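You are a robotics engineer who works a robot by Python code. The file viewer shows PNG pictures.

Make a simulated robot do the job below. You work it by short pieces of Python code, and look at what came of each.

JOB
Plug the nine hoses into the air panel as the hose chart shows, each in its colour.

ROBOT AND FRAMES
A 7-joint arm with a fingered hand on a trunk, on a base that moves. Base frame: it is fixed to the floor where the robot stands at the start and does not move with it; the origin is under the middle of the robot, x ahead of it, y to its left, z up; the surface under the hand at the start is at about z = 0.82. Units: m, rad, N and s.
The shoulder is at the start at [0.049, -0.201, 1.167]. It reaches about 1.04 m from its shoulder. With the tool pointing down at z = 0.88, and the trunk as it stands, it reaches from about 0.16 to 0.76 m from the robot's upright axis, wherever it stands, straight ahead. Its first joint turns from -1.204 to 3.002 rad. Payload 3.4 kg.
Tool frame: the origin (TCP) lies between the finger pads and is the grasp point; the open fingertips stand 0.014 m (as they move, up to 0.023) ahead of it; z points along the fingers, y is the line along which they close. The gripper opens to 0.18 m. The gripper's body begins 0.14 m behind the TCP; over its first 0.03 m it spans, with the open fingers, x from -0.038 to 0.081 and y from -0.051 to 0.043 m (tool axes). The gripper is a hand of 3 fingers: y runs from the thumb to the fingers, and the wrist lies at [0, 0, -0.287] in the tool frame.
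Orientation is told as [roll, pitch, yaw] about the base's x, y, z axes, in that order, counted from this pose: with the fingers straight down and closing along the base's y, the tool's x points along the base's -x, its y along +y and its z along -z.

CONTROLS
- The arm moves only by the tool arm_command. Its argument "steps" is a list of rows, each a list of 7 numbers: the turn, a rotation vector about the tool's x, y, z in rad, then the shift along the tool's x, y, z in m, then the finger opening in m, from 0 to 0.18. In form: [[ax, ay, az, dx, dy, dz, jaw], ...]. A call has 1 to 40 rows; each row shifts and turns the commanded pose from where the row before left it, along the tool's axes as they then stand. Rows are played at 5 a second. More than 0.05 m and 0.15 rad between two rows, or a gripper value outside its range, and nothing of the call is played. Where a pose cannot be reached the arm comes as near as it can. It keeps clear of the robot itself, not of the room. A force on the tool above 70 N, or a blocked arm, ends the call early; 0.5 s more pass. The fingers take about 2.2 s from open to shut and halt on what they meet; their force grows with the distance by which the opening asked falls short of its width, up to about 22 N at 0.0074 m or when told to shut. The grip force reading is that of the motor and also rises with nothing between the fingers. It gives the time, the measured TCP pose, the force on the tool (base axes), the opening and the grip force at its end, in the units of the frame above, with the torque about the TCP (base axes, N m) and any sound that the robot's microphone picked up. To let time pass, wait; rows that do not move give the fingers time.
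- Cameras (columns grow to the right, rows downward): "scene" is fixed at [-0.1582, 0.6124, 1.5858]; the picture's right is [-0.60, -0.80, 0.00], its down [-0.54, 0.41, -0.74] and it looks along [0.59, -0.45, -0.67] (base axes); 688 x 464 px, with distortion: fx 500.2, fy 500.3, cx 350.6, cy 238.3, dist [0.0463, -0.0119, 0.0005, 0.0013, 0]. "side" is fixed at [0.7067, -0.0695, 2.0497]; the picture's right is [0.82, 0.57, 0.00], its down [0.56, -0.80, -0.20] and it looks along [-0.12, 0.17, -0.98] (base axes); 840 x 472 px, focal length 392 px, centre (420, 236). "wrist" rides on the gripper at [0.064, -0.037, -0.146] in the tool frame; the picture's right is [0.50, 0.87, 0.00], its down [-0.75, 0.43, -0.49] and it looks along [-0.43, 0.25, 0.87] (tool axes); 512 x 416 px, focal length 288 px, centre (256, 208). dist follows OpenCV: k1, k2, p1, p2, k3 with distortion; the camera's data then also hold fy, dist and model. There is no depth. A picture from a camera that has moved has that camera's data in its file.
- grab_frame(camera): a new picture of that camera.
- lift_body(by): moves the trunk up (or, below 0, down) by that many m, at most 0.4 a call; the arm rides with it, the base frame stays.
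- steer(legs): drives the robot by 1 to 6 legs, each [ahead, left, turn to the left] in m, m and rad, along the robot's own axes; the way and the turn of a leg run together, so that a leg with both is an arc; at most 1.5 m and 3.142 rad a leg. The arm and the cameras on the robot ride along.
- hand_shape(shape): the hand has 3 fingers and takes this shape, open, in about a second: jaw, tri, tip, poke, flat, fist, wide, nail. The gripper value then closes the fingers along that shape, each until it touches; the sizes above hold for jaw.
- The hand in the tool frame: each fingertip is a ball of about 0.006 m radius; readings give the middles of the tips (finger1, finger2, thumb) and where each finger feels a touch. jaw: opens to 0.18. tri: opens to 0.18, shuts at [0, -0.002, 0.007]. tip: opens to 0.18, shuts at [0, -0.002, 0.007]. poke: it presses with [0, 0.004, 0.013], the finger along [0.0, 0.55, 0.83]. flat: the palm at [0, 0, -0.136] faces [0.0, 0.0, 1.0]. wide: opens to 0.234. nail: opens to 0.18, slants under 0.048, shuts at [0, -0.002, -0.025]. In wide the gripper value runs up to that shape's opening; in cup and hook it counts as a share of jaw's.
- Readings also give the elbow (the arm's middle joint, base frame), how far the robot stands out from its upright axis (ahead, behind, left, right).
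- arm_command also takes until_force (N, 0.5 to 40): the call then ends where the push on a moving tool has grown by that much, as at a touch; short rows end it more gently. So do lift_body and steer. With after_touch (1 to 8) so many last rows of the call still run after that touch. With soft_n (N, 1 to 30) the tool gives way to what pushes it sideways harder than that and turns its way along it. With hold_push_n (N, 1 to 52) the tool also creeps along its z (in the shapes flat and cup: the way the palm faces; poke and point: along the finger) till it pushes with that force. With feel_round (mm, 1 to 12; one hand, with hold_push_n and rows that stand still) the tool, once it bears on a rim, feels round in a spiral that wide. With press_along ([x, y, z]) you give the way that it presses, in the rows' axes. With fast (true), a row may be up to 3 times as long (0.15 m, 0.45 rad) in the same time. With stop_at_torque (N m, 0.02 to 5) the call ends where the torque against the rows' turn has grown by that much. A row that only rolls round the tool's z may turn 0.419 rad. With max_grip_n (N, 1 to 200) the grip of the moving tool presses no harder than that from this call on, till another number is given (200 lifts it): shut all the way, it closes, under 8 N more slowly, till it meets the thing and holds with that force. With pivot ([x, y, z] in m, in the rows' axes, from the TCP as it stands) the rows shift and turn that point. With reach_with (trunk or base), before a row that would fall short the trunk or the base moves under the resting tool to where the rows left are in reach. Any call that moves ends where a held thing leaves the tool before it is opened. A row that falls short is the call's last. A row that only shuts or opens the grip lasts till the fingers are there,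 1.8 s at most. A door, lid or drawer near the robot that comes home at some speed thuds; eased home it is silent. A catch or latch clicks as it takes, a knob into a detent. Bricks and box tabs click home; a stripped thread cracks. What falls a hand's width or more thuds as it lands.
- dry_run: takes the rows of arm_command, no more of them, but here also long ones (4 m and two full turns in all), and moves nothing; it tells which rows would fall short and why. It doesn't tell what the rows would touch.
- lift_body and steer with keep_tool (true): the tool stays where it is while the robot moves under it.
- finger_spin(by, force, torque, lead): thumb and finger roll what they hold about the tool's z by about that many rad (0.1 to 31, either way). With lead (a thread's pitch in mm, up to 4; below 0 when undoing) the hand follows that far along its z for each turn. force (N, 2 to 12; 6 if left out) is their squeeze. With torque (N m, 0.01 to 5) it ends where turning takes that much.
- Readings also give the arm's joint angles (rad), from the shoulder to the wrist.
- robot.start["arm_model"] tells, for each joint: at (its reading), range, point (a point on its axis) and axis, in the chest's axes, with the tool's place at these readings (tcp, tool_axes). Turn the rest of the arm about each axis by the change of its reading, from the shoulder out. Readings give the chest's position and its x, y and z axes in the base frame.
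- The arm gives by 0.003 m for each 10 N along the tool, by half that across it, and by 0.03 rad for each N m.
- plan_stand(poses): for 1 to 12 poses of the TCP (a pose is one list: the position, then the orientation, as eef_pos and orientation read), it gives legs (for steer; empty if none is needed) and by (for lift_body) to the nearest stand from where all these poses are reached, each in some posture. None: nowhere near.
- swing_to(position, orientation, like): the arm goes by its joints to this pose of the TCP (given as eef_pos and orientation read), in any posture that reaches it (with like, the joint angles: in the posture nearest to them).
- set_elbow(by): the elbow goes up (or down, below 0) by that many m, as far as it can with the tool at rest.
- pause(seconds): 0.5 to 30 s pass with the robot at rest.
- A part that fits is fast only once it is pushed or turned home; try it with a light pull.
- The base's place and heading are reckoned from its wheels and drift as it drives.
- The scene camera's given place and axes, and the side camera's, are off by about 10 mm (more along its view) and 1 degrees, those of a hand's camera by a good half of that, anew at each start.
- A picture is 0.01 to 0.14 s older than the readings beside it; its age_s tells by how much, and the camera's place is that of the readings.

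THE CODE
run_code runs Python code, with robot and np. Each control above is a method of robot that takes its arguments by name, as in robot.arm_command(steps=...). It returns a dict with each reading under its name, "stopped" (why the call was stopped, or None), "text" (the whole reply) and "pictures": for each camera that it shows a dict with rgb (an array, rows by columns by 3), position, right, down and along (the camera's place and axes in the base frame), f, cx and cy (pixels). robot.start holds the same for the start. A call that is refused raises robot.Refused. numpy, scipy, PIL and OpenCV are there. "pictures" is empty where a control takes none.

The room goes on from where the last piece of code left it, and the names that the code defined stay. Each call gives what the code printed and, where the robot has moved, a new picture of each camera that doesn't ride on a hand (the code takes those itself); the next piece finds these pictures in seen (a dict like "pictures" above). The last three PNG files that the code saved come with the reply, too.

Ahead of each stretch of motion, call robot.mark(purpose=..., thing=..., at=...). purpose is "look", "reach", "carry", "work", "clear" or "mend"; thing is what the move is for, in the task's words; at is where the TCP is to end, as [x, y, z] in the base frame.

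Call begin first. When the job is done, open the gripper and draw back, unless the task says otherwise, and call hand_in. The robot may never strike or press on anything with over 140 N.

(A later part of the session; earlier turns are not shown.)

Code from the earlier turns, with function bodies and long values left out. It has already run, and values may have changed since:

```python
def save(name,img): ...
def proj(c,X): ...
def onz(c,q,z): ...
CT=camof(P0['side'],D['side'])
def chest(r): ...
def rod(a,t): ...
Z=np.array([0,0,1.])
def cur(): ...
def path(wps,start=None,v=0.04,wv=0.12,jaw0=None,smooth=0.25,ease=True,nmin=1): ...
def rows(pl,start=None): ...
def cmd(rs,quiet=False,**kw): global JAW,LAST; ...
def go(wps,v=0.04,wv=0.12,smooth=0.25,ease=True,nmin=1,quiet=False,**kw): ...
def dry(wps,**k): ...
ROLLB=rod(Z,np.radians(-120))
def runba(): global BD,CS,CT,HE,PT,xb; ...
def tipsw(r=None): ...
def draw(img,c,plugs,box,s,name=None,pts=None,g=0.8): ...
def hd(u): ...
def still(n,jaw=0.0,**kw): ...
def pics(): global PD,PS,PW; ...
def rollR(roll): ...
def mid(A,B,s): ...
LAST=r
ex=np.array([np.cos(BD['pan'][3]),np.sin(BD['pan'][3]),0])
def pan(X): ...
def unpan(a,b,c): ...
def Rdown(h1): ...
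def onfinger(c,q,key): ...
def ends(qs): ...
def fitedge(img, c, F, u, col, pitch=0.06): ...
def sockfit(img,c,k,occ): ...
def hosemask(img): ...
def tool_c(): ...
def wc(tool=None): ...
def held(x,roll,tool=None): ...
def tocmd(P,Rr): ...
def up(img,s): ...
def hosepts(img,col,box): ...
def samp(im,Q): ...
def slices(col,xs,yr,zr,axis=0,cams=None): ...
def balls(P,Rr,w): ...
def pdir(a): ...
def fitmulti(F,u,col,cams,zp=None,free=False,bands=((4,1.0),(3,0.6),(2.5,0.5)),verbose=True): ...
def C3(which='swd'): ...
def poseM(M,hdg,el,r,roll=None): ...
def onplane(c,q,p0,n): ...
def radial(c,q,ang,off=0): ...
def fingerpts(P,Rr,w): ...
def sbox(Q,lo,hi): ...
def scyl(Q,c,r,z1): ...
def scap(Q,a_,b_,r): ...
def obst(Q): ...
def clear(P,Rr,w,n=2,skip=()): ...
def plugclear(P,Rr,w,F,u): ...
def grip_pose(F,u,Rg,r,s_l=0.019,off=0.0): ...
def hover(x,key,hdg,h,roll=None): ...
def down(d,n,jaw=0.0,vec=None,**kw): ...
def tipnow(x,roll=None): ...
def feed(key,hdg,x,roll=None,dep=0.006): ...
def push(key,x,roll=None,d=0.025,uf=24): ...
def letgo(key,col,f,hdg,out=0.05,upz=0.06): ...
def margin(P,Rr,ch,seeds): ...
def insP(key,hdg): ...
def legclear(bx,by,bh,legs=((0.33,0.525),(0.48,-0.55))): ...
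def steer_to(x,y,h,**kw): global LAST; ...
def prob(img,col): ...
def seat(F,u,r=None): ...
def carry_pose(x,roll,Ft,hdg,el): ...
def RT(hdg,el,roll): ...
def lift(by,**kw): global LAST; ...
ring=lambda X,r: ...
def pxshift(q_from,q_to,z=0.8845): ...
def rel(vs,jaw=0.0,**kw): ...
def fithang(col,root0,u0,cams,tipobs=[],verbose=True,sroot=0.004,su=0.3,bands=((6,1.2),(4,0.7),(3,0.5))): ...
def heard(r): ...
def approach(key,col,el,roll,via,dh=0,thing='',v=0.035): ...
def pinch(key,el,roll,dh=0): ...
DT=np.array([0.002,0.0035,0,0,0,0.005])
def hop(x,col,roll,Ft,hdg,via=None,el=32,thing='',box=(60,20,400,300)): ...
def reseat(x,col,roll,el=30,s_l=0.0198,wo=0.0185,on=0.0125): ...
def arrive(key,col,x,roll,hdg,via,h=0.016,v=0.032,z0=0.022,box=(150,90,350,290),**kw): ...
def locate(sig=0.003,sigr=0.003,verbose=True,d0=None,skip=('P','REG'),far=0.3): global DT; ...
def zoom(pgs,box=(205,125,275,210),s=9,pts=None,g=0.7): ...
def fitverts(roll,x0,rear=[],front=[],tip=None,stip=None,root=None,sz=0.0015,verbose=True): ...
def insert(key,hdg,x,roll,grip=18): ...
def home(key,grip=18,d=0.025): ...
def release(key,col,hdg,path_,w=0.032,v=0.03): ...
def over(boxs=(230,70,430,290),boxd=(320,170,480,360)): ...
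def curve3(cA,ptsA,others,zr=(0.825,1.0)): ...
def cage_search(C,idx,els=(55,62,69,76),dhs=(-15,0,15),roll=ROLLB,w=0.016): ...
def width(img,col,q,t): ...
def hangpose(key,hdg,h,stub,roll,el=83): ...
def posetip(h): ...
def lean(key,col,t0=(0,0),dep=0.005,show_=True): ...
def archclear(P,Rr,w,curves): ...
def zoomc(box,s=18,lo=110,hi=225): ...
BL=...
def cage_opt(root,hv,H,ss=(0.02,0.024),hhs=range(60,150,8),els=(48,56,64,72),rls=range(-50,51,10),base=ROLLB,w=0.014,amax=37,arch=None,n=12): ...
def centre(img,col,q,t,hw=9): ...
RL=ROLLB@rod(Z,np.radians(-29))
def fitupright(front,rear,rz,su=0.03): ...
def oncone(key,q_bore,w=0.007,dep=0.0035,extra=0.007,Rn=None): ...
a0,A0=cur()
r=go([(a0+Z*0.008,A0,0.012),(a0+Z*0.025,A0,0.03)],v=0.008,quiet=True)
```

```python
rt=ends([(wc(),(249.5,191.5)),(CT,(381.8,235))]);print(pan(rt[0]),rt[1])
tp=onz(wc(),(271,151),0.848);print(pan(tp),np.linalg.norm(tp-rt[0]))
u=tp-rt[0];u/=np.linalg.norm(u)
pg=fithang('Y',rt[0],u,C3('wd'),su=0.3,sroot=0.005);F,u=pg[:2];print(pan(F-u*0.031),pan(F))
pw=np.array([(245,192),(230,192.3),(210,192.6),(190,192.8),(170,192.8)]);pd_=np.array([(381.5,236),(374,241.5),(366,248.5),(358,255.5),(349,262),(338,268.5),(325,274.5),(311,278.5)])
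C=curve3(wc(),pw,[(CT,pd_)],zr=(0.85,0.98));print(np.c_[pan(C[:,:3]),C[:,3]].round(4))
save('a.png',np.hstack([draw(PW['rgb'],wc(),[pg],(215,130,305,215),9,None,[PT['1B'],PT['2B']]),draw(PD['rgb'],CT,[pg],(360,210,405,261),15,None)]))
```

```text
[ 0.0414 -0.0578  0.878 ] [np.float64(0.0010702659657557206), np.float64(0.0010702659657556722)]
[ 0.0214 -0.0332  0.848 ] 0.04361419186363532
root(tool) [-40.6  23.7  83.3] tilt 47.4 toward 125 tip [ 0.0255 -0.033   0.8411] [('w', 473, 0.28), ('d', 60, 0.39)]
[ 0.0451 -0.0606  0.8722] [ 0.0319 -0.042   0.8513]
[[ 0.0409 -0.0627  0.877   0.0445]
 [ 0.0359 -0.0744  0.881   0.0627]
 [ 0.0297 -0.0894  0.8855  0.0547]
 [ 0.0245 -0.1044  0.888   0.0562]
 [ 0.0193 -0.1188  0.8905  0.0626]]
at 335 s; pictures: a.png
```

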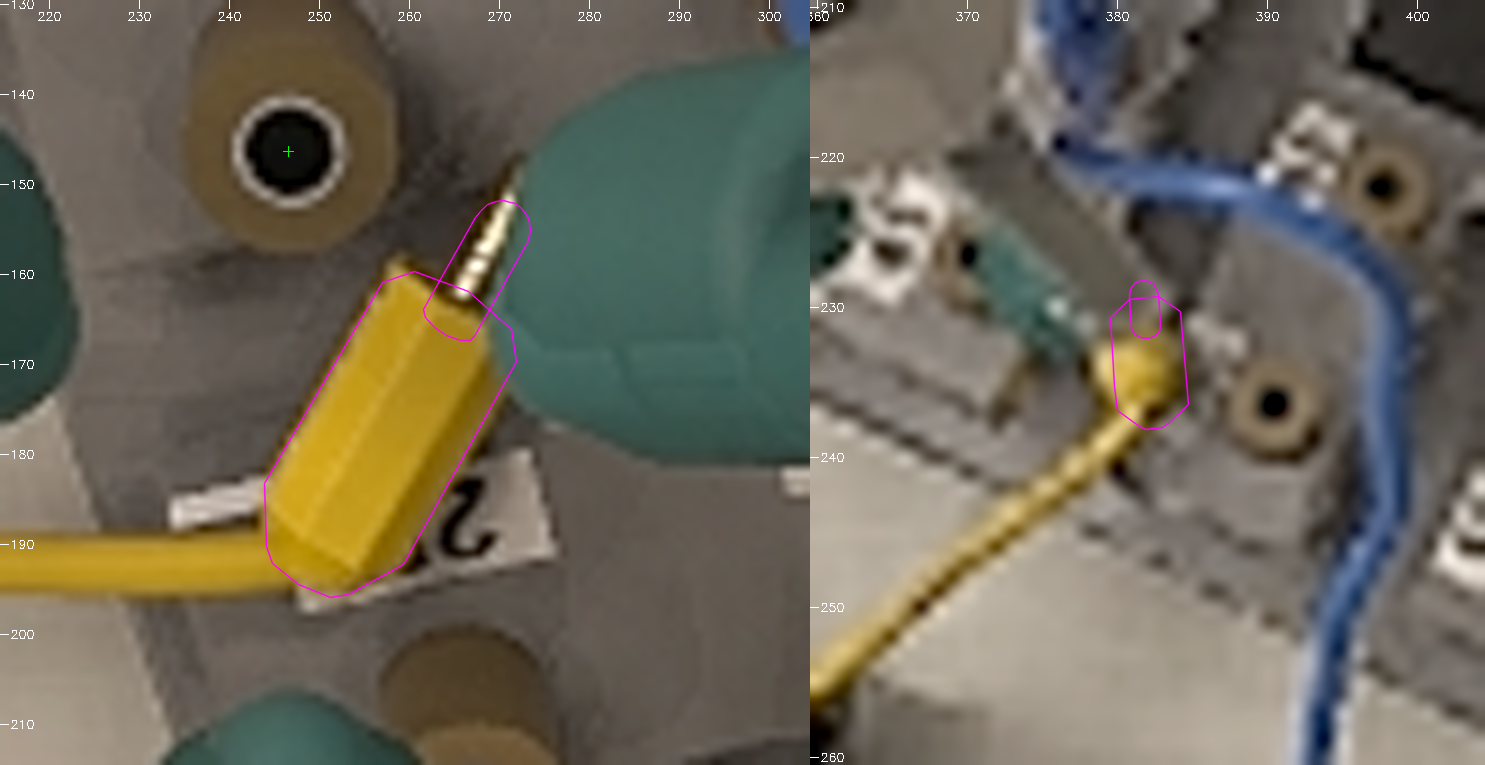

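```python
root=unpan(0.0422,-0.0590,0.8762);hv=C[2,:3]-C[0,:3];hv/=np.linalg.norm(hv);print(hd(-hv)-hd(ex),np.degrees(np.arcsin(hv[2])))
u=unpan(0.0225,-0.0325,0.846)-root;u/=np.linalg.norm(u);F=root+u*0.031;print(hd(u)-hd(ex),np.degrees(np.arcsin(u[2])))
H=np.vstack([root,C[1:,:3],unpan(0.0,-0.16,0.892),unpan(-0.05,-0.22,0.92)])
SRH=np.array([unpan(*p) for p in [(0.068,-0.16,0.915),(0.085,-0.17,0.955),(0.13,-0.2,0.96),(0.2,-0.27,0.92)]])
out=cage_opt(root,hv,H,ss=(0.010,0.013),hhs=range(55,105,8),els=(38,44,50),rls=range(-30,31,10),amax=38,arch={'B':BL,'S':SRH},n=0)
for o in out[:22]: print(o[:8],plugclear(o[8],o[9],0.014,F,u),archclear(o[8],o[9],0.014,{'B':BL,'S':SRH}),margin(o[8],o[9],chest(LAST),[np.array(LAST['joint angles'])])[0])
```

```text
67.3 16.373222817478734
126.69999999999999 -42.445693164835355
[4.1, 0.013, 71, 38, 30, 22, (4.1, 'valve1', 'f2', 0), np.float64(3.2)] [-4.8 10.3  6.8] (0.031, 'S', 40) 0.13
[4.0, 0.01, 63, 38, 30, 22, (4.0, 'valve1', 'f2', 0), np.float64(3.1)] [-5.4  9.   2.8] (0.041, 'S', 39) -1
[np.float64(4.0), 0.013, 63, 38, 30, 22, (4.6, 'PR', 'f2', 15), np.float64(3.0)] [-5.5 10.9  5.3] (0.042, 'S', 39) -1
[np.float64(3.8), 0.013, 63, 44, 20, 28, (4.4, 'valve1', 'f2', 0), np.float64(2.8)] [-4.1 10.3  5.9] (0.028, 'S', 39) 0.11
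[3.7, 0.013, 55, 38, 10, 24, (3.7, 'valve0', 'th', 1), np.float64(2.9)] [-2.4  9.7  4.6] (0.034, 'S', 38) -1
[3.7, 0.013, 63, 38, 20, 22, (3.7, 'valve1', 'f2', 0), np.float64(3.1)] [-3.5 10.   5.7] (0.032, 'S', 39) -1
[np.float64(3.7), 0.013, 71, 44, 30, 28, (4.7, 'valve1', 'f2', 0), np.float64(2.7)] [-5.2 10.6  6.8] (0.025, 'S', 40) 0.22
[np.float64(3.6), 0.01, 63, 44, 30, 28, (4.5, 'valve1', 'f2', 0), np.float64(2.6)] [-5.4  9.3  2.8] (0.036, 'S', 39) 0.11
[np.float64(3.6), 0.013, 63, 44, 30, 28, (6.1, 'valve1', 'f2', 0), np.float64(2.6)] [-6.1 11.3  5.3] (0.037, 'S', 39) 0.11
[np.float64(3.5), 0.013, 55, 44, 10, 30, (4.3, 'valve0', 'th', 1), np.float64(2.5)] [-3.1  9.9  5. ] (0.03, 'S', 38) 0.05
[np.float64(3.4), 0.01, 63, 50, 20, 34, (3.4, 'valve1', 'f2', 0), np.float64(2.4)] [-3.9  8.5  3.4] (0.024, 'S', 39) 0.4
[3.3, 0.013, 55, 38, 20, 24, (3.3, 'PR', 'f2', 15), np.float64(2.8)] [-4.2 10.8  4.2] (0.043, 'S', 38) -1
[np.float64(3.3), 0.013, 55, 44, 20, 30, (4.4, '1B', 'th', 4), np.float64(2.3)] [-4.9 11.1  4.4] (0.039, 'S', 38) 0.04
[np.float64(3.3), 0.013, 63, 50, 20, 34, (5.2, 'valve1', 'f2', 0), np.float64(2.3)] [-4.7 10.5  6.1] (0.024, 'S', 39) 0.39
[3.3, 0.013, 79, 44, -20, 29, (3.3, 'valve0', 'th', 1), np.float64(2.5)] [ 4.3  1.4 10.6] (-0.001, 'S', 42) 0.33
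[3.2, 0.01, 71, 44, 30, 28, (3.2, 'valve1', 'f2', 0), np.float64(2.7)] [-4.5  8.7  4.1] (0.024, 'S', 40) 0.23
[np.float64(3.2), 0.01, 71, 50, 30, 34, (3.7, 'valve1', 'f2', 0), np.float64(2.2)] [-4.4  8.8  4.1] (0.02, 'S', 40) 0.43
[3.2, 0.013, 63, 44, 10, 28, (3.2, 'valve1', 'f2', 0), np.float64(2.7)] [-2.3  9.   6.5] (0.018, 'S', 39) 0.11
[np.float64(3.2), 0.013, 71, 50, -30, 34, (3.9, 'valve0', 'th', 1), np.float64(2.2)] [ 3.9  0.5 11.1] (0.014, 'S', 41) 0.42
[np.float64(3.2), 0.013, 71, 50, 30, 34, (5.3, 'valve1', 'f2', 0), np.float64(2.2)] [-5.6 10.8  6.8] (0.022, 'S', 39) 0.42
[np.float64(3.1), 0.01, 55, 50, 10, 35, (3.4, 'valve1', 'f2', 0), np.float64(2.1)] [-3.2  8.1  2.7] (0.027, 'S', 39) 0.42
[np.float64(3.1), 0.013, 55, 50, 10, 35, (5.0, 'valve0', 'th', 1), np.float64(2.1)] [-3.8 10.1  5.4] (0.028, 'S', 38) 0.41
at 335 s; pictures: none, as the robot has not moved
```

```python
camA=wc();imA=PW['rgb'].copy()
Rc=RT(74,48,ROLLB)@rod(Z,np.radians(-20));Pc=root+hv*0.011-Rc[:,2]*0.007
print(clear(Pc,Rc,0.014,3),plugclear(Pc,Rc,0.014,F,u),archclear(Pc,Rc,0.014,{'B':BL,'S':SRH}))
Pp,Rp=tocmd(Pc+Z*0.022-ex*0.006,Rc);a0,A0=cur()
w=[(unpan(0.005,-0.07,0.945),mid(A0,Rp,0.6),0.024),(Pp+Z*0.012-ex*0.008,Rp,0.022),(Pp,Rp,0.022)]
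r=dry(w,v=0.025,wv=0.1);assert 'every row' in r['text']
print(min(clear(p,R_,j,1)[0] for p,R_,j in path(w,v=0.02)),min(archclear(p,R_,j,{'B':BL,'S':SRH}) for p,R_,j in path(w,v=0.02)))
robot.mark(purpose='mend',thing='grip the yellow hose again just behind its plug',at=[float(v) for v in tocmd(Pc,Rc)[0]])
r=go(w,v=0.025,wv=0.1,quiet=True);print(r['contact_force'],r['joint angles'],(1000*(cur()[0]-Pp)).round(1))
pics();locate()
draw(PW['rgb'],wc(),[(F,u)],(130,70,370,300),4,'w.png',[root+hv*s for s in (0,0.01,0.02,0.03,0.04,0.05)]+[PT['1B'],PT['2B'],PT['2A']])
```

```text
[(2.1, 'valve0', 'th', 2), (2.9, 'valve1', 'f2', 0), (9.2, 'SR', 'f2', 15)] [2.7 1.4 8.6] (0.006, 'S', 41)
10 every row is in reach
fingertips at the last pose, as now bent (base frame): [[0.457, 0.075, 0.915], [0.484, 0.053, 0.899], [0.447, 0.049, 0.891]]
(17.3, 'valve0', 'th', 0) (-0.024, 'B', 72)
[0.8, 0.3, -0.5] [0.75, 1.599, -1.435, 1.689, 2.494, -0.78, -1.091] [ 0.2 -0.1  0.9]
DT [ 1.6  5.  -0.6 -0.1  0.2  6.2] {'1B': 0.1, '2B': 0.1, '3A': 0.1}
at 338 s; pictures: scene, side, w.png
```

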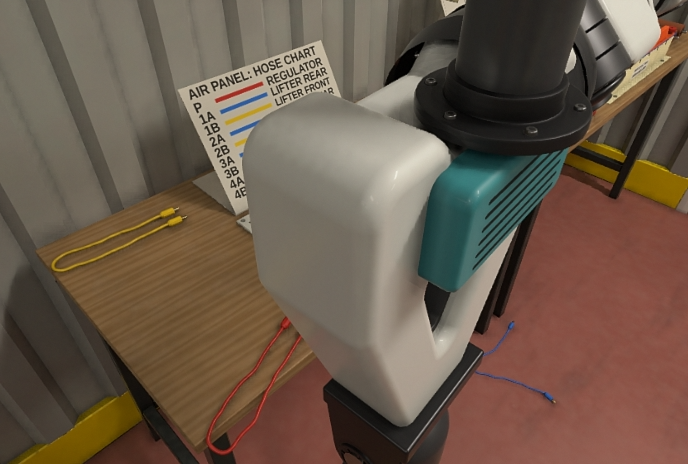

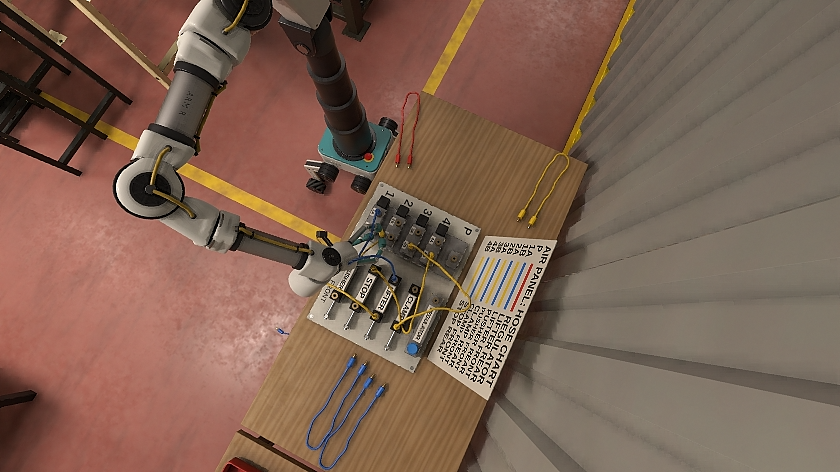

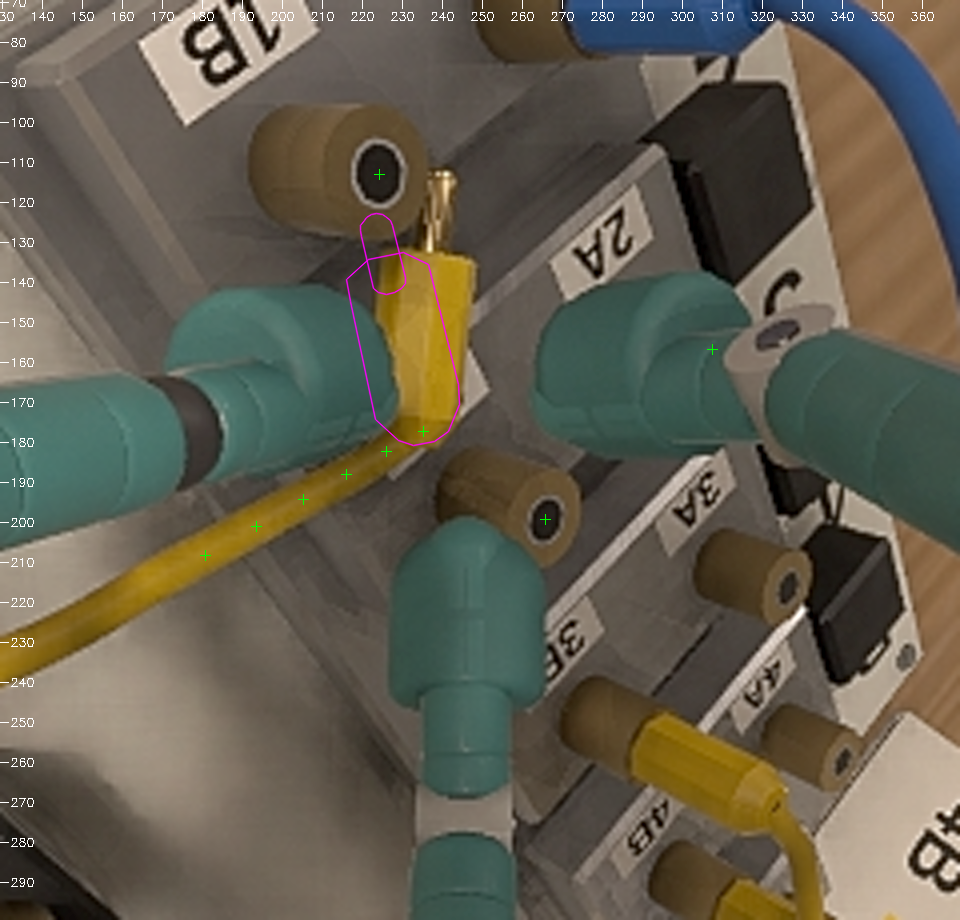

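```python
tp=ends([(wc(),(239.7,113.5)),(camA,(272,148))]);print(pan(tp[0]),tp[1])
rt=ends([(wc(),(234.5,177)),(camA,(249.5,191.5))]);print(pan(rt[0]),rt[1])
u=tp[0]-rt[0];print(np.linalg.norm(u));u/=np.linalg.norm(u)
F,u=fitmulti(rt[0]+u*0.031,u,'Y',[(wc(),PW['rgb'],'w'),(camA,imA,'w')],free=True);print(pan(F-u*0.031))
p2=np.array([(215,188),(200,196),(180,207),(160,218),(140,229)],float);T_=np.gradient(p2,axis=0);p2=np.array([centre(PW['rgb'],'Y',q,t)[0] for q,t in zip(p2,T_)])
C2=curve3(wc(),p2,[(CT,pd_)],zr=(0.85,0.95));print(np.c_[pan(C2[:,:3]),C2[:,3]].round(4))
C3_=curve3(wc(),p2,[(camA,pw)],zr=(0.85,0.95));print(np.c_[pan(C3_[:,:3]),C3_[:,3]].round(4))
draw(PW['rgb'],wc(),[(F,u)],(130,70,370,300),4,'w.png',[F-u*0.031])
```

```text
[ 0.0116 -0.0318  0.8708] [np.float64(0.0005333851333209562), np.float64(0.0005333851333208325)]
[ 0.0422 -0.059   0.8755] [np.float64(3.56429831858079e-05), np.float64(3.564298318588387e-05)]
0.041239135697353504
F [ 0.024  -0.0386  0.8672] hdg(panel) 131.0 pitch -13.0 rms [('w', 693, 0.19), ('w', 620, 0.25)]
[ 0.0438 -0.0614  0.8742]
[[ 0.0346 -0.0774  0.882   0.0252]
 [ 0.0299 -0.089   0.885   0.0917]
 [ 0.0252 -0.1025  0.887   0.049 ]
 [ 0.0207 -0.1147  0.89    0.082 ]
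 [ 0.0171 -0.1255  0.8915  0.0353]]
[[ 0.0352 -0.077   0.881   0.0685]
 [ 0.0352 -0.0864  0.8765  0.0094]
 [ 0.0376 -0.098   0.8665  0.0124]
 [ 0.0178 -0.1154  0.895   0.0341]
 [ 0.0253 -0.1248  0.877   0.4456]]
at 338 s; pictures: w.png
```

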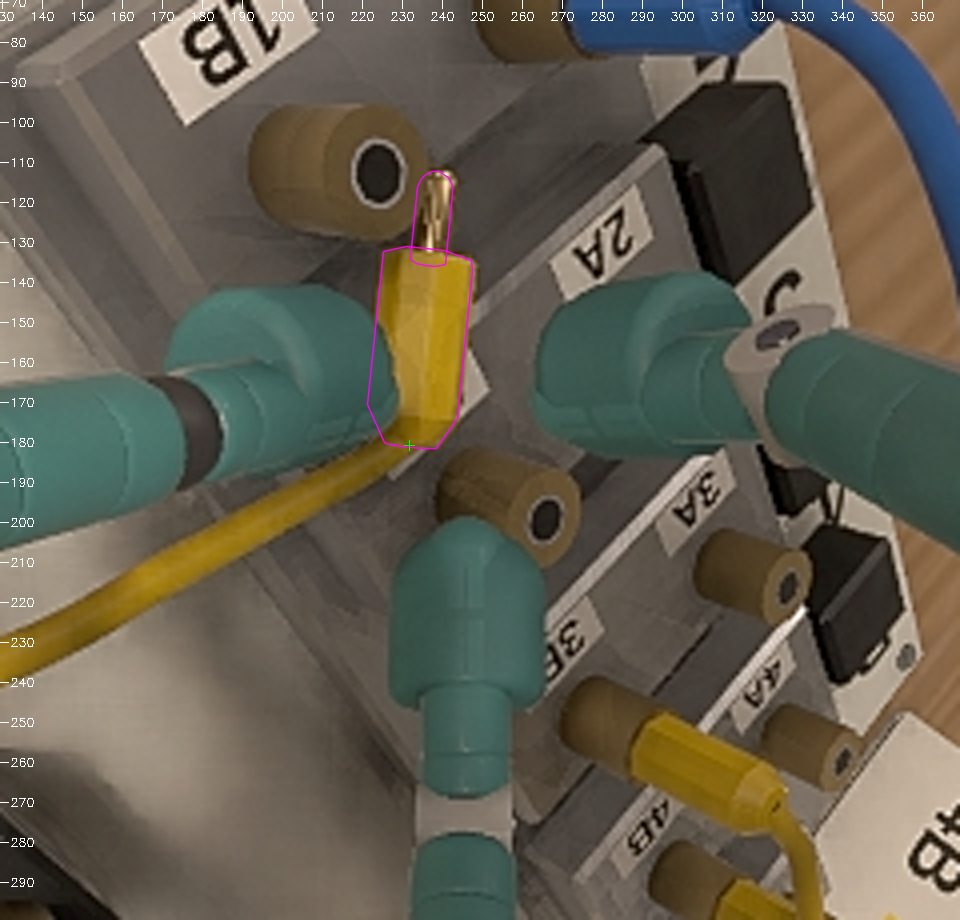

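```python
root=unpan(0.0422,-0.059,0.8757);hv=unpan(0.0324,-0.083,0.8834)-root;hv/=np.linalg.norm(hv)
best_=[]
for s in (0.011,0.013,0.015):
  for rl in (-30,-20,-10):
    for hh in (70,76):
      Rc=RT(hh,47,ROLLB)@rod(Z,np.radians(rl));Pc=root+hv*s-Rc[:,2]*0.007
      print(s,rl,hh,clear(Pc,Rc,0.013,1),plugclear(Pc,Rc,0.013,F,u),plugclear(Pc,Rc,0.002,F,u),archclear(Pc,Rc,0.013,{'S':SRH}))
```

```text
0.011 -30 70 [(2.4, 'valve0', 'th', 2)] [ 1.3 -5.6  7.2] [-0.1 -2.7  3.7] (0.012, 'S', 41)
0.011 -30 76 [(3.9, 'valve1', 'f2', 0)] [ 1.6 -6.4  7.7] [ 0.1 -3.2  4.1] (0.011, 'S', 42)
0.011 -20 70 [(1.1, 'valve0', 'th', 2)] [ 1.5 -4.5  6.5] [ 0.  -2.2  3.3] (0.006, 'S', 40)
0.011 -20 76 [(2.4, 'valve0', 'th', 2)] [ 1.7 -5.7  7.2] [ 0.1 -2.8  3.7] (0.005, 'S', 42)
0.011 -10 70 [(-2.3, 'SR', 'f2', 15)] [ 1.9 -2.7  5.8] [ 0.3 -1.5  2.8] (-0.0, 'S', 40)
0.011 -10 76 [(-0.4, 'SR', 'f2', 16)] [ 1.9 -3.9  6.6] [ 0.3 -2.2  3.3] (-0.001, 'S', 41)
0.013 -30 70 [(3.2, 'valve0', 'th', 2)] [ 2.5 -3.9  9.1] [ 1.5 -1.   5.7] (0.011, 'S', 41)
0.013 -30 76 [(4.5, 'valve1', 'f2', 0)] [ 2.9 -4.8  9.6] [ 1.8 -1.5  6.1] (0.01, 'S', 42)
0.013 -20 70 [(1.8, 'valve0', 'th', 2)] [ 2.6 -2.8  8.4] [ 1.6 -0.5  5.3] (0.004, 'S', 40)
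0.013 -20 76 [(3.2, 'valve0', 'th', 2)] [ 2.9 -3.9  9.1] [ 1.8 -1.1  5.7] (0.004, 'S', 41)
0.013 -10 70 [(-3.0, 'SR', 'f2', 15)] [ 3.  -1.1  7.7] [1.8 0.2 4.8] (-0.001, 'S', 40)
0.013 -10 76 [(-1.1, 'SR', 'f2', 15)] [ 3.  -2.3  8.5] [ 1.8 -0.4  5.3] (-0.002, 'S', 41)
0.015 -30 70 [(3.8, 'valve0', 'th', 1)] [ 3.9 -2.1 11. ] [3.3 0.7 7.7] (0.01, 'S', 41)
0.015 -30 76 [(5.1, 'valve0', 'th', 1)] [ 4.4 -3.1 11.5] [3.6 0.2 8. ] (0.009, 'S', 42)
0.015 -20 70 [(2.5, 'valve0', 'th', 1)] [ 4.  -1.  10.3] [3.3 1.3 7.3] (0.003, 'S', 40)
0.015 -20 76 [(3.5, 'valve0', 'th', 1)] [ 4.2 -2.2 11. ] [3.5 0.6 7.7] (0.003, 'S', 41)
0.015 -10 70 [(-3.2, 'SR', 'f2', 15)] [4.2 0.6 9.6] [3.5 2.  6.8] (-0.001, 'S', 40)
0.015 -10 76 [(-2.1, 'SR', 'f2', 15)] [ 4.3 -0.6 10.4] [3.5 1.3 7.3] (-0.002, 'S', 41)
at 338 s; pictures: none, as the robot has not moved
```

```python
RL=ROLLB@rod(Z,np.radians(-18))
Rc=RT(72,47,RL);Pc=root+hv*0.014-Rc[:,2]*0.007
P1,R1=tocmd(Pc,Rc)
w=[(P1+Z*0.008-ex*0.003+hv*0.003,R1,0.016),(P1,R1,0.013)]
r=dry(w,v=0.008);assert 'every row' in r['text']
r=go(w,v=0.008,quiet=True,max_grip_n=8);print(r['contact_force'],r['gripper_width'],(1000*(cur()[0]-P1)).round(1))
r=still(3,0.0,max_grip_n=8,quiet=True);print(r['gripper_width'],r['grasp_force'],r['contact_force'],r['fingertips'],[l for l in r['text'].split('\n') if 'touch' in l])
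pics();draw(PW['rgb'],wc(),[],(150,90,350,270),4,'w.png',[root+hv*s for s in (0,0.01,0.02,0.03,0.04)])
```

```text
6 every row is in reach
fingertips at the last pose, as now bent (base frame): [[0.465, 0.068, 0.891], [0.484, 0.05, 0.877], [0.455, 0.048, 0.87]]
[-0.5, -0.2, 0.1] 0.0125 [-1.4 -0.3 -0.8]
0.0 8.1 [-0.3, -0.1, 0.1] [[0.0028, 0.0026, 0.0064], [-0.0055, 0.0058, 0.0081], [-0.0001, -0.0059, 0.0081]] []
at 341 s; pictures: scene, side, w.png
```

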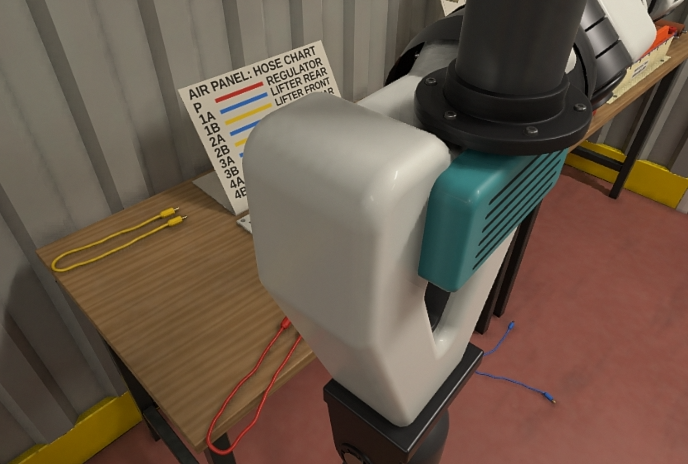

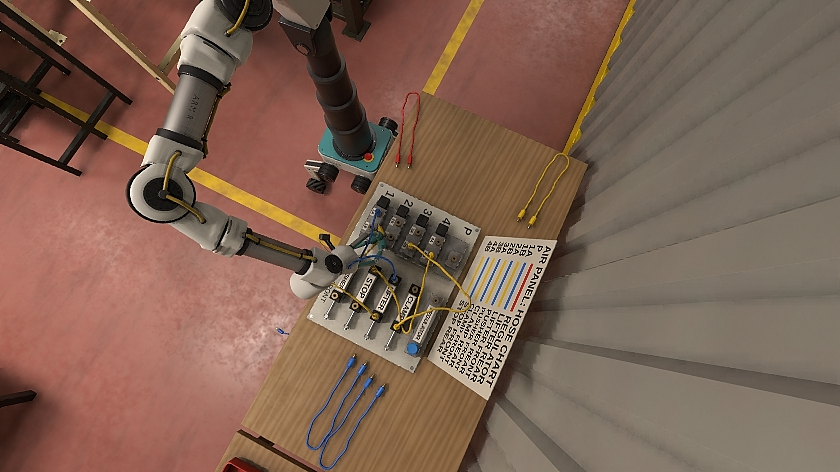

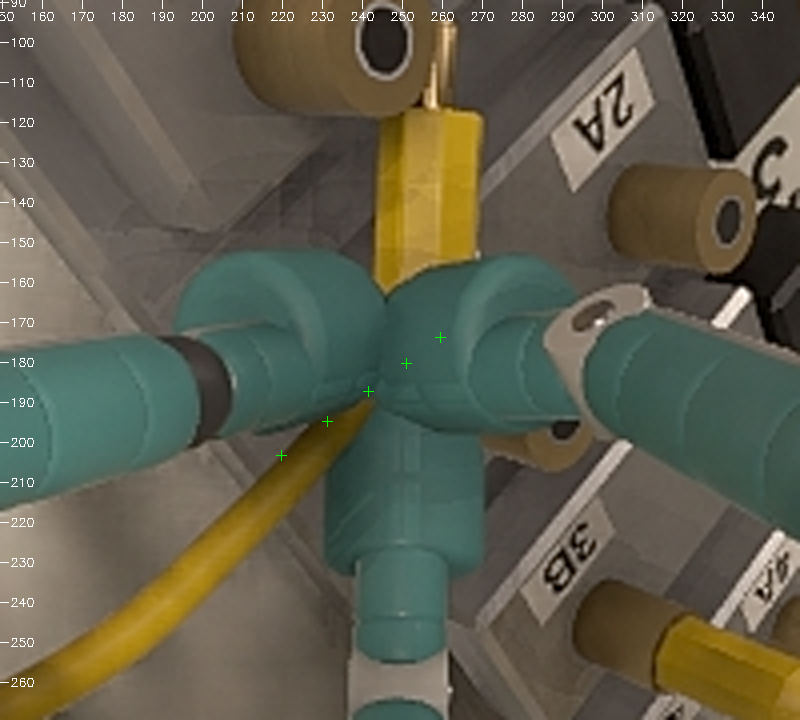

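```python
Ph,Rh=hangpose('1B',76,0.016,0.014,RL,88);a0,A0=cur()
robot.mark(purpose='carry',thing='yellow hose plug to socket 1B',at=[float(v) for v in Ph])
r=go([(a0+Z*0.03,mid(A0,Rh,0.1),0)],v=0.012,quiet=True);print(r['fingertips'],r['grasp_force'])
pics();draw(PW['rgb'],wc(),[],(150,70,350,270),4,'w.png')
```

```text
[[0.0028, 0.0026, 0.0064], [-0.0055, 0.0058, 0.0081], [0.0, -0.0052, 0.0083]] 8.2
at 343 s; pictures: scene, side, w.png
```

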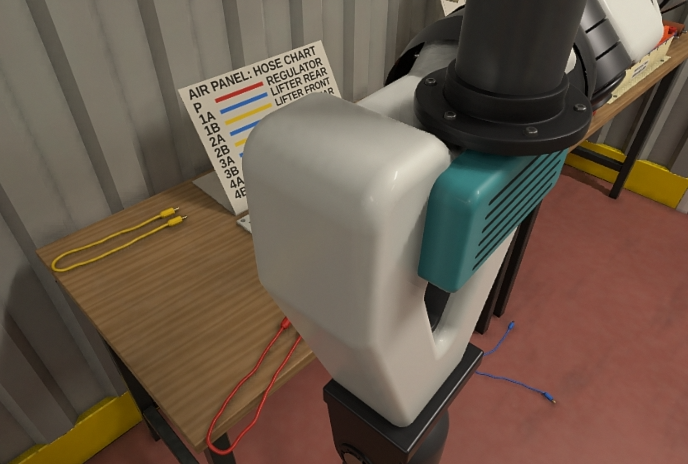

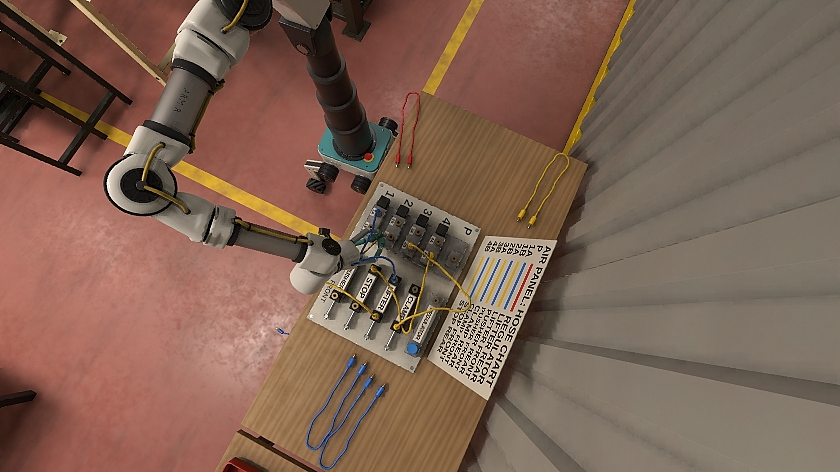

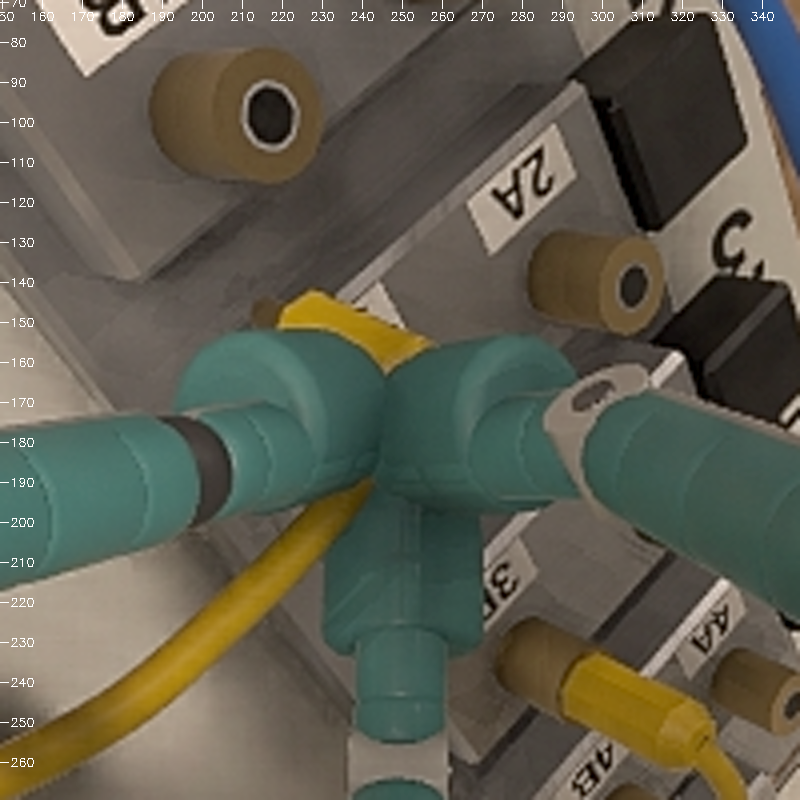

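```python
Ph,Rh=hangpose('1B',78,0.014,0.012,RL,84);a0,A0=cur()
w=[(a0+Z*0.04-ex*0.012,mid(A0,Rh,0.45),0),(Ph+Z*0.006+ex*0.008,mid(A0,Rh,0.9),0),(Ph,Rh,0)]
r=dry(w,v=0.015,wv=0.07);assert 'every row' in r['text']
r=go(w,v=0.015,wv=0.07,quiet=True);print(r['stopped'],r['contact_force'],r['fingertips'],r['grasp_force'],heard(r))
pics();locate();zoomc((226,118,274,182),s=15,lo=90,hi=235);draw(PW['rgb'],wc(),[],(150,70,350,270),4,'w.png',[PT['1B']])
```

```text
11 every row is in reach
fingertips at the last pose, as now bent (base frame): [[0.428, 0.072, 0.958], [0.436, 0.069, 0.956], [0.424, 0.065, 0.956]]
None [0.4, 0.6, -0.7] [[0.0028, 0.0026, 0.0064], [-0.0055, 0.0058, 0.0081], [0.0, -0.0052, 0.0083]] 8.3 []
DT [ 2.1  3.8  0.1 -0.  -0.1  5.9] {'1B': 0.1, '2B': 0.1}
at 346 s; pictures: scene, side, b.png, w.png
```

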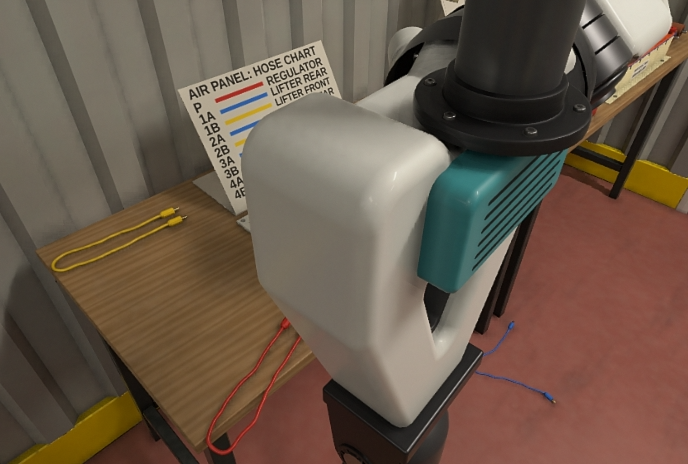

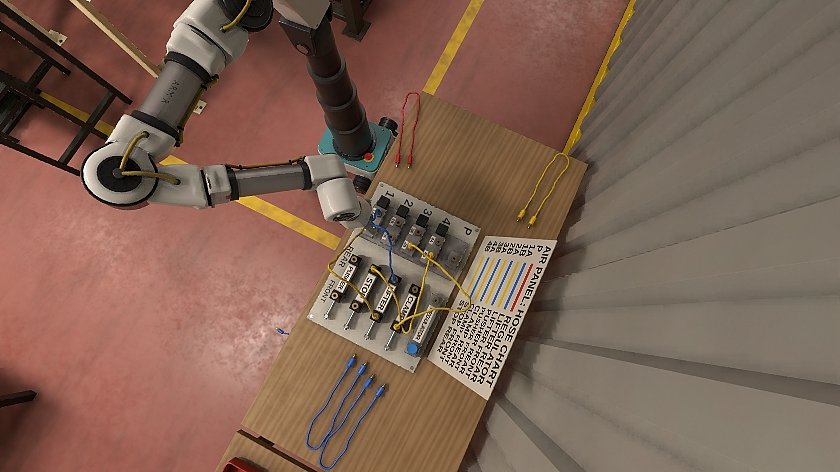

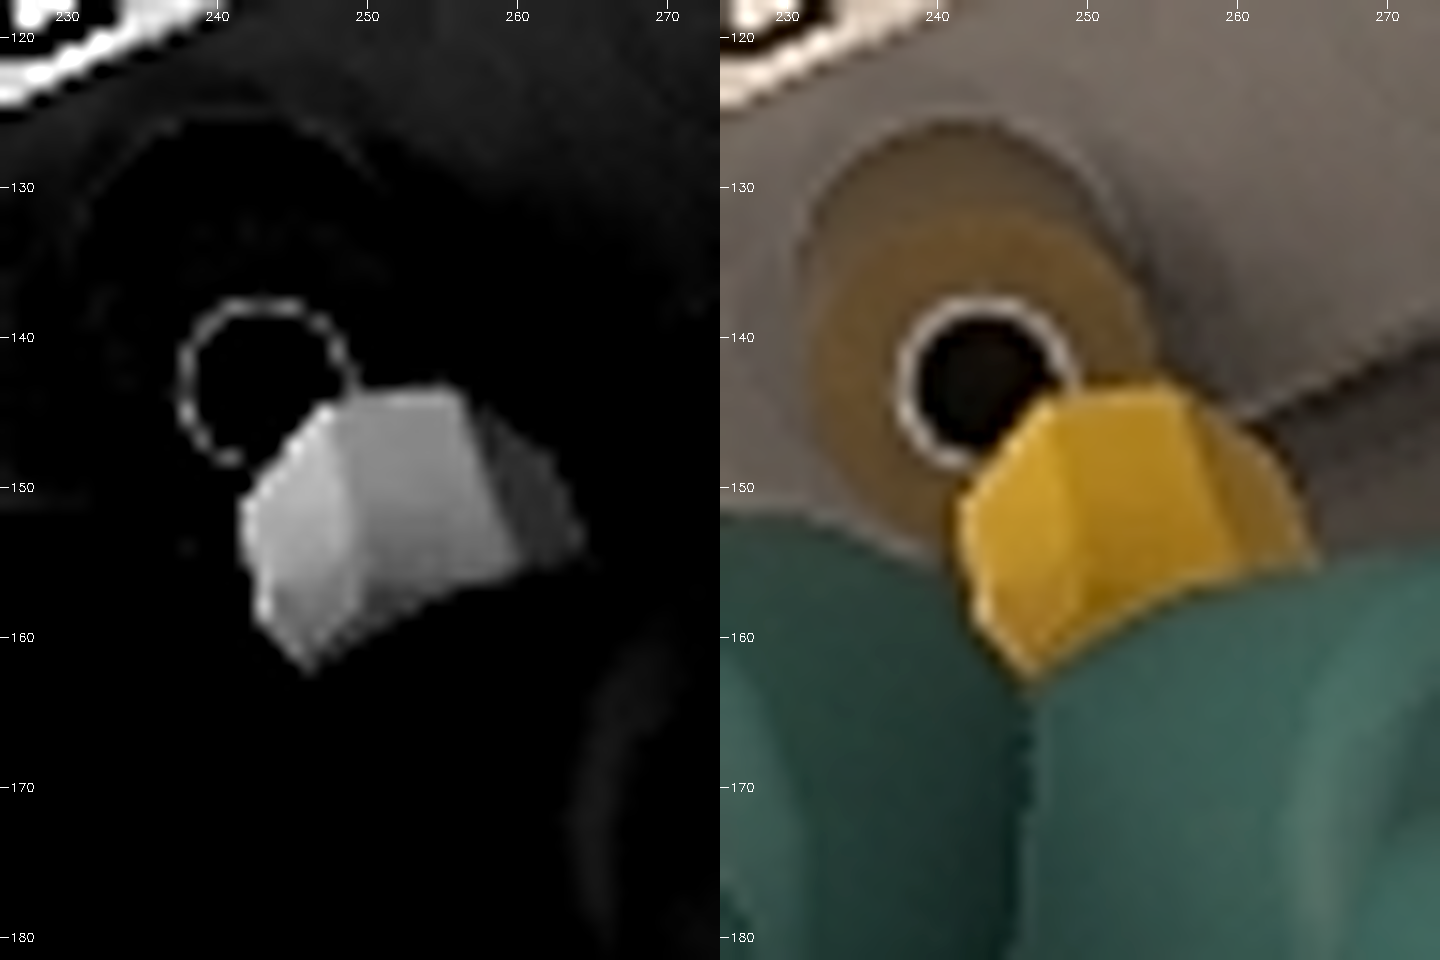

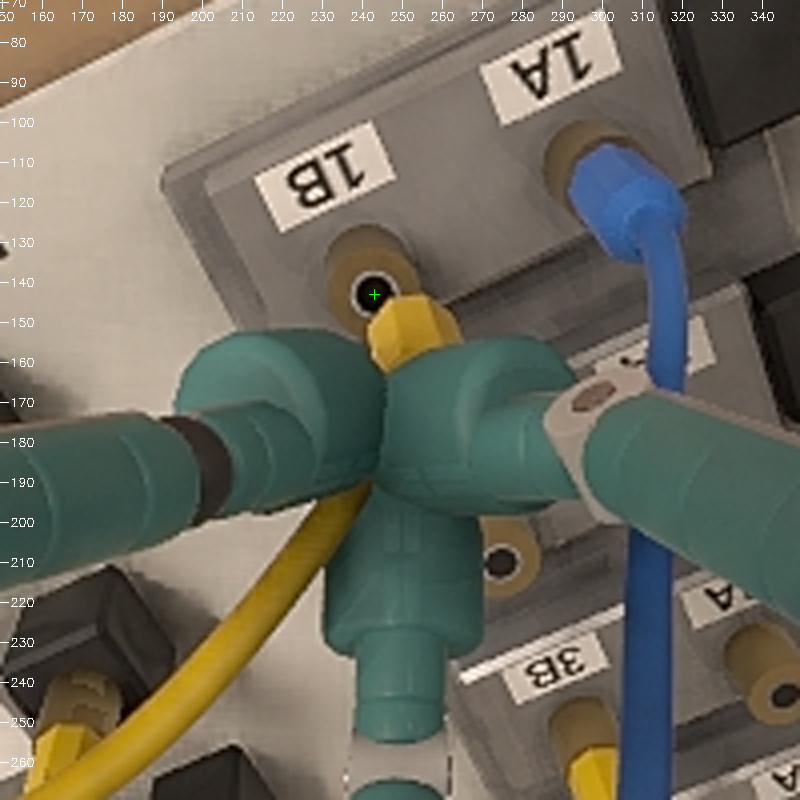

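```python
fr=[(241.6,151.2),(247.0,144.2),(255.6,143.2),(262.2,147.8)];re=[(249.9,158.2)]
for rz in (0.011,0.023,0.017): pg=fitupright(fr,re,rz);print('   off',(1000*(pan(pg[0]+pg[1]*0.015)-pan(PT['1B']))).round(1))
bore=onz(wc(),(243.0,143.0),0.8845);print('bore vs model',(bore-PT['1B'])*1000)
def feedray(pg,bore,up_=0.006,deep=0.009,uf=2.5):
    tp=pg[0]+pg[1]*0.015;rv=tp-wc()['t'];rv/=-rv[2]
    a0,A0=cur();P0=a0+(bore-tp);P1=P0-rv*up_
    pl=path([(P1,A0,0)],v=0.005,ease=False,nmin=2)+[(P1+rv*d,A0,0) for d in np.arange(0.003,up_+0.0011,0.003)]+[(P0-Z*d+rv*0+ (rv+Z)*min(d,0.003),A0,0) for d in np.arange(0.003,deep+1e-4,0.003)]
    r=cmd(rows(pl),until_force=uf,quiet=True);print('tip depth mm %.1f'%((P0[2]-cur()[0][2])*1000),r['contact_force'],bool(r['stopped']),r['fingertips'],heard(r));return r
robot.mark(purpose='work',thing='push the plug into socket 1B',at=[float(v) for v in cur()[0]+(bore-pg[0]-pg[1]*0.015)-Z*0.015])
r=feedray(pg,bore)
pics();locate();zoomc((226,118,274,182),s=15,lo=90,hi=235);print(proj(wc(),bore),proj(wc(),wc()['t']-Z*10))
```

```text
root(tool) [ 6.3  4.5 11. ] tilt [-2.   1.3] cost 2.87 tip px [250.7 146.6]
   off [-2.3  4.9 23.8]
root(tool) [ 2.3  6.6 23. ] tilt [-3.   1.7] cost 2.06 tip px [250.7 146.2]
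   off [ 1.2  4.7 11.8]
root(tool) [ 4.3  5.6 17. ] tilt [-2.5  1.5] cost 1.72 tip px [250.7 146.4]
   off [-0.6  4.8 17.8]
bore vs model [-0.1433 -0.0956  0.027 ]
tip depth mm 9.8 [0.5, 0.2, -0.4] False [[0.0028, 0.0026, 0.0064], [-0.0042, 0.0031, 0.0068], [0.0, -0.0052, 0.0083]] []
DT [ 4.4  3.3  0.3  0.1 -0.2  6.2] {'2B': 0.1, '3A': 0.1}
[251.8752 150.4165] [217.3873  51.4297]
at 350 s; pictures: scene, side, b.png
```

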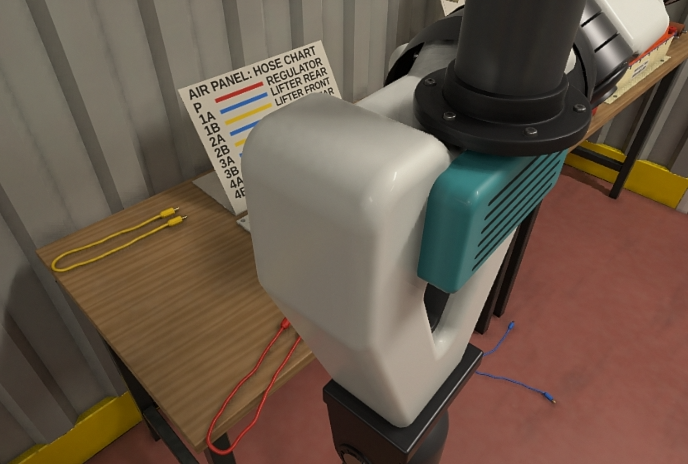

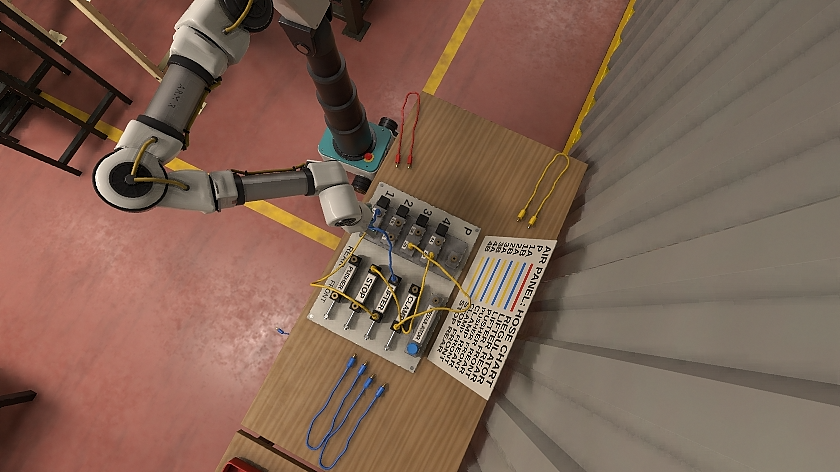

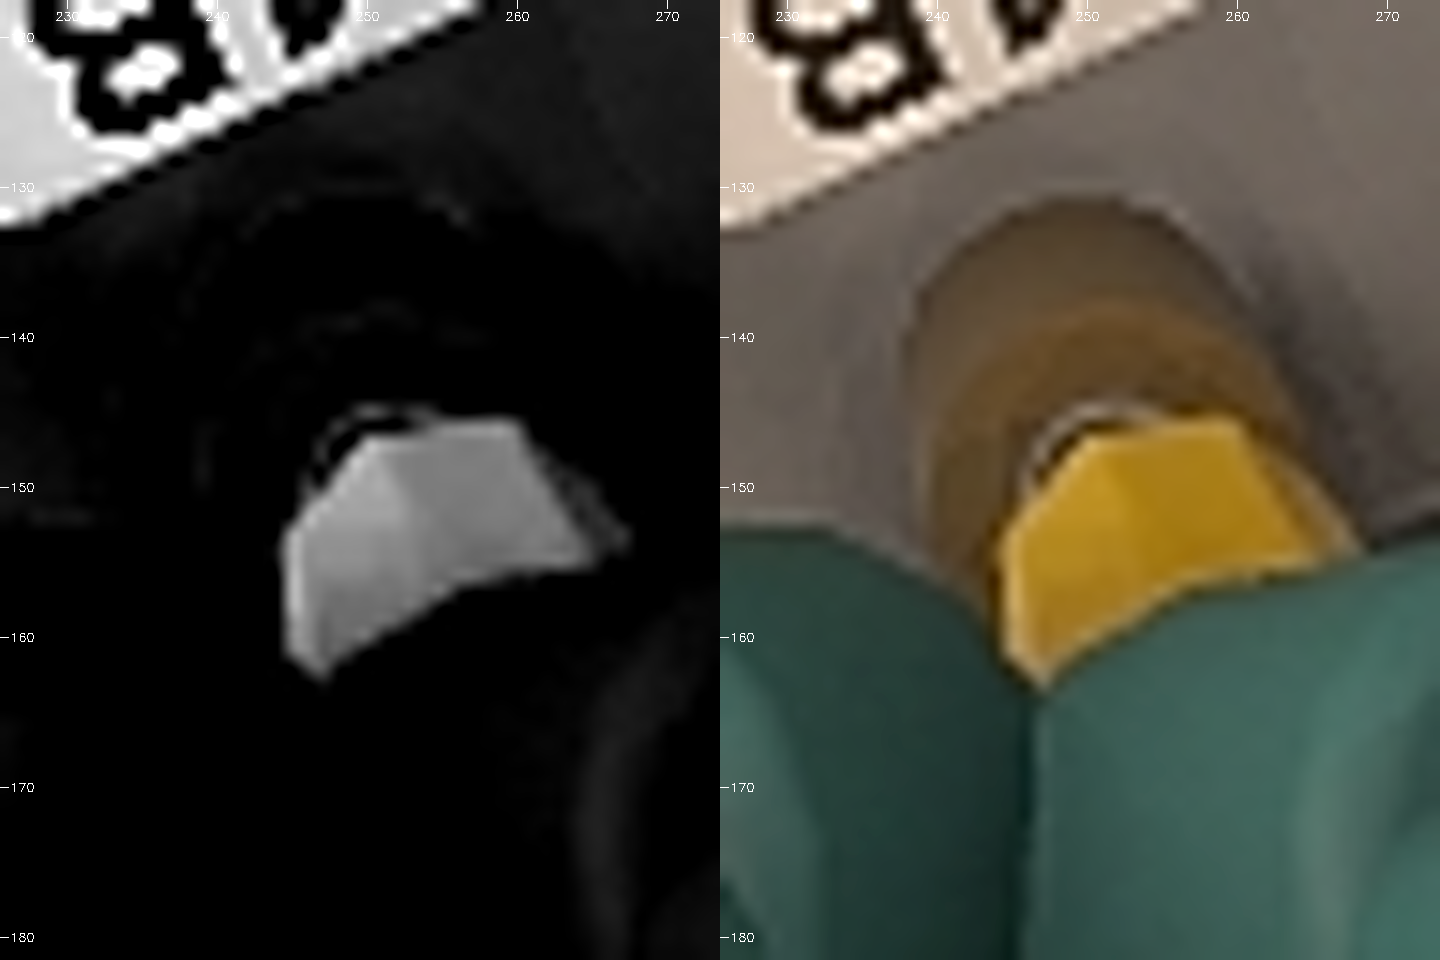

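```python
draw(PW['rgb'],wc(),[],(120,70,350,290),4,'w.png',[PT['1B']])
draw(PD['rgb'],CT,[],(300,190,420,330),7,'b.png')
print(pan(tipsw()+DT[:3])-pan(PT['1B']));print(LAST['text'])
```

```text
[[-0.0001 -0.0056  0.0465]
 [ 0.0045 -0.0109  0.0456]
 [-0.0047 -0.0122  0.0437]]
clock: 347.9
eef_pos: [0.4278, 0.0625, 0.9366]
orientation: [0.083, 0.081, -0.795]
contact_force: [0.5, 0.2, -0.4]
wrist_torque: [-0.01, 0.03, -0.01]
gripper_width: 0.0
grasp_force: 8.3
shape: tip
fingertips: [[0.0028, 0.0026, 0.0064], [-0.0042, 0.0031, 0.0068], [0.0, -0.0052, 0.0083]]
joint angles: [0.634, 1.667, -1.258, 2.269, 1.272, -0.963, 0.129]
elbow: [0.1721, -0.1475, 1.4167]
joints allow a turn about the tool's z of: [2.793, -3.142]
trunk travel left (down, up): [-0.511, 0.031]
robot x, y, heading: [0.0146, 0.4204, 0.226]
stands out: [0.379, 0.275, 0.255, 0.668]
chest position: [0.0208, 0.4107, 1.4043]
chest axes: [[0.9752, 0.2215, -0.0018], [-0.2215, 0.9752, 0.0061], [0.0031, -0.0055, 1.0]]
at 350 s; pictures: w.png, b.png
```

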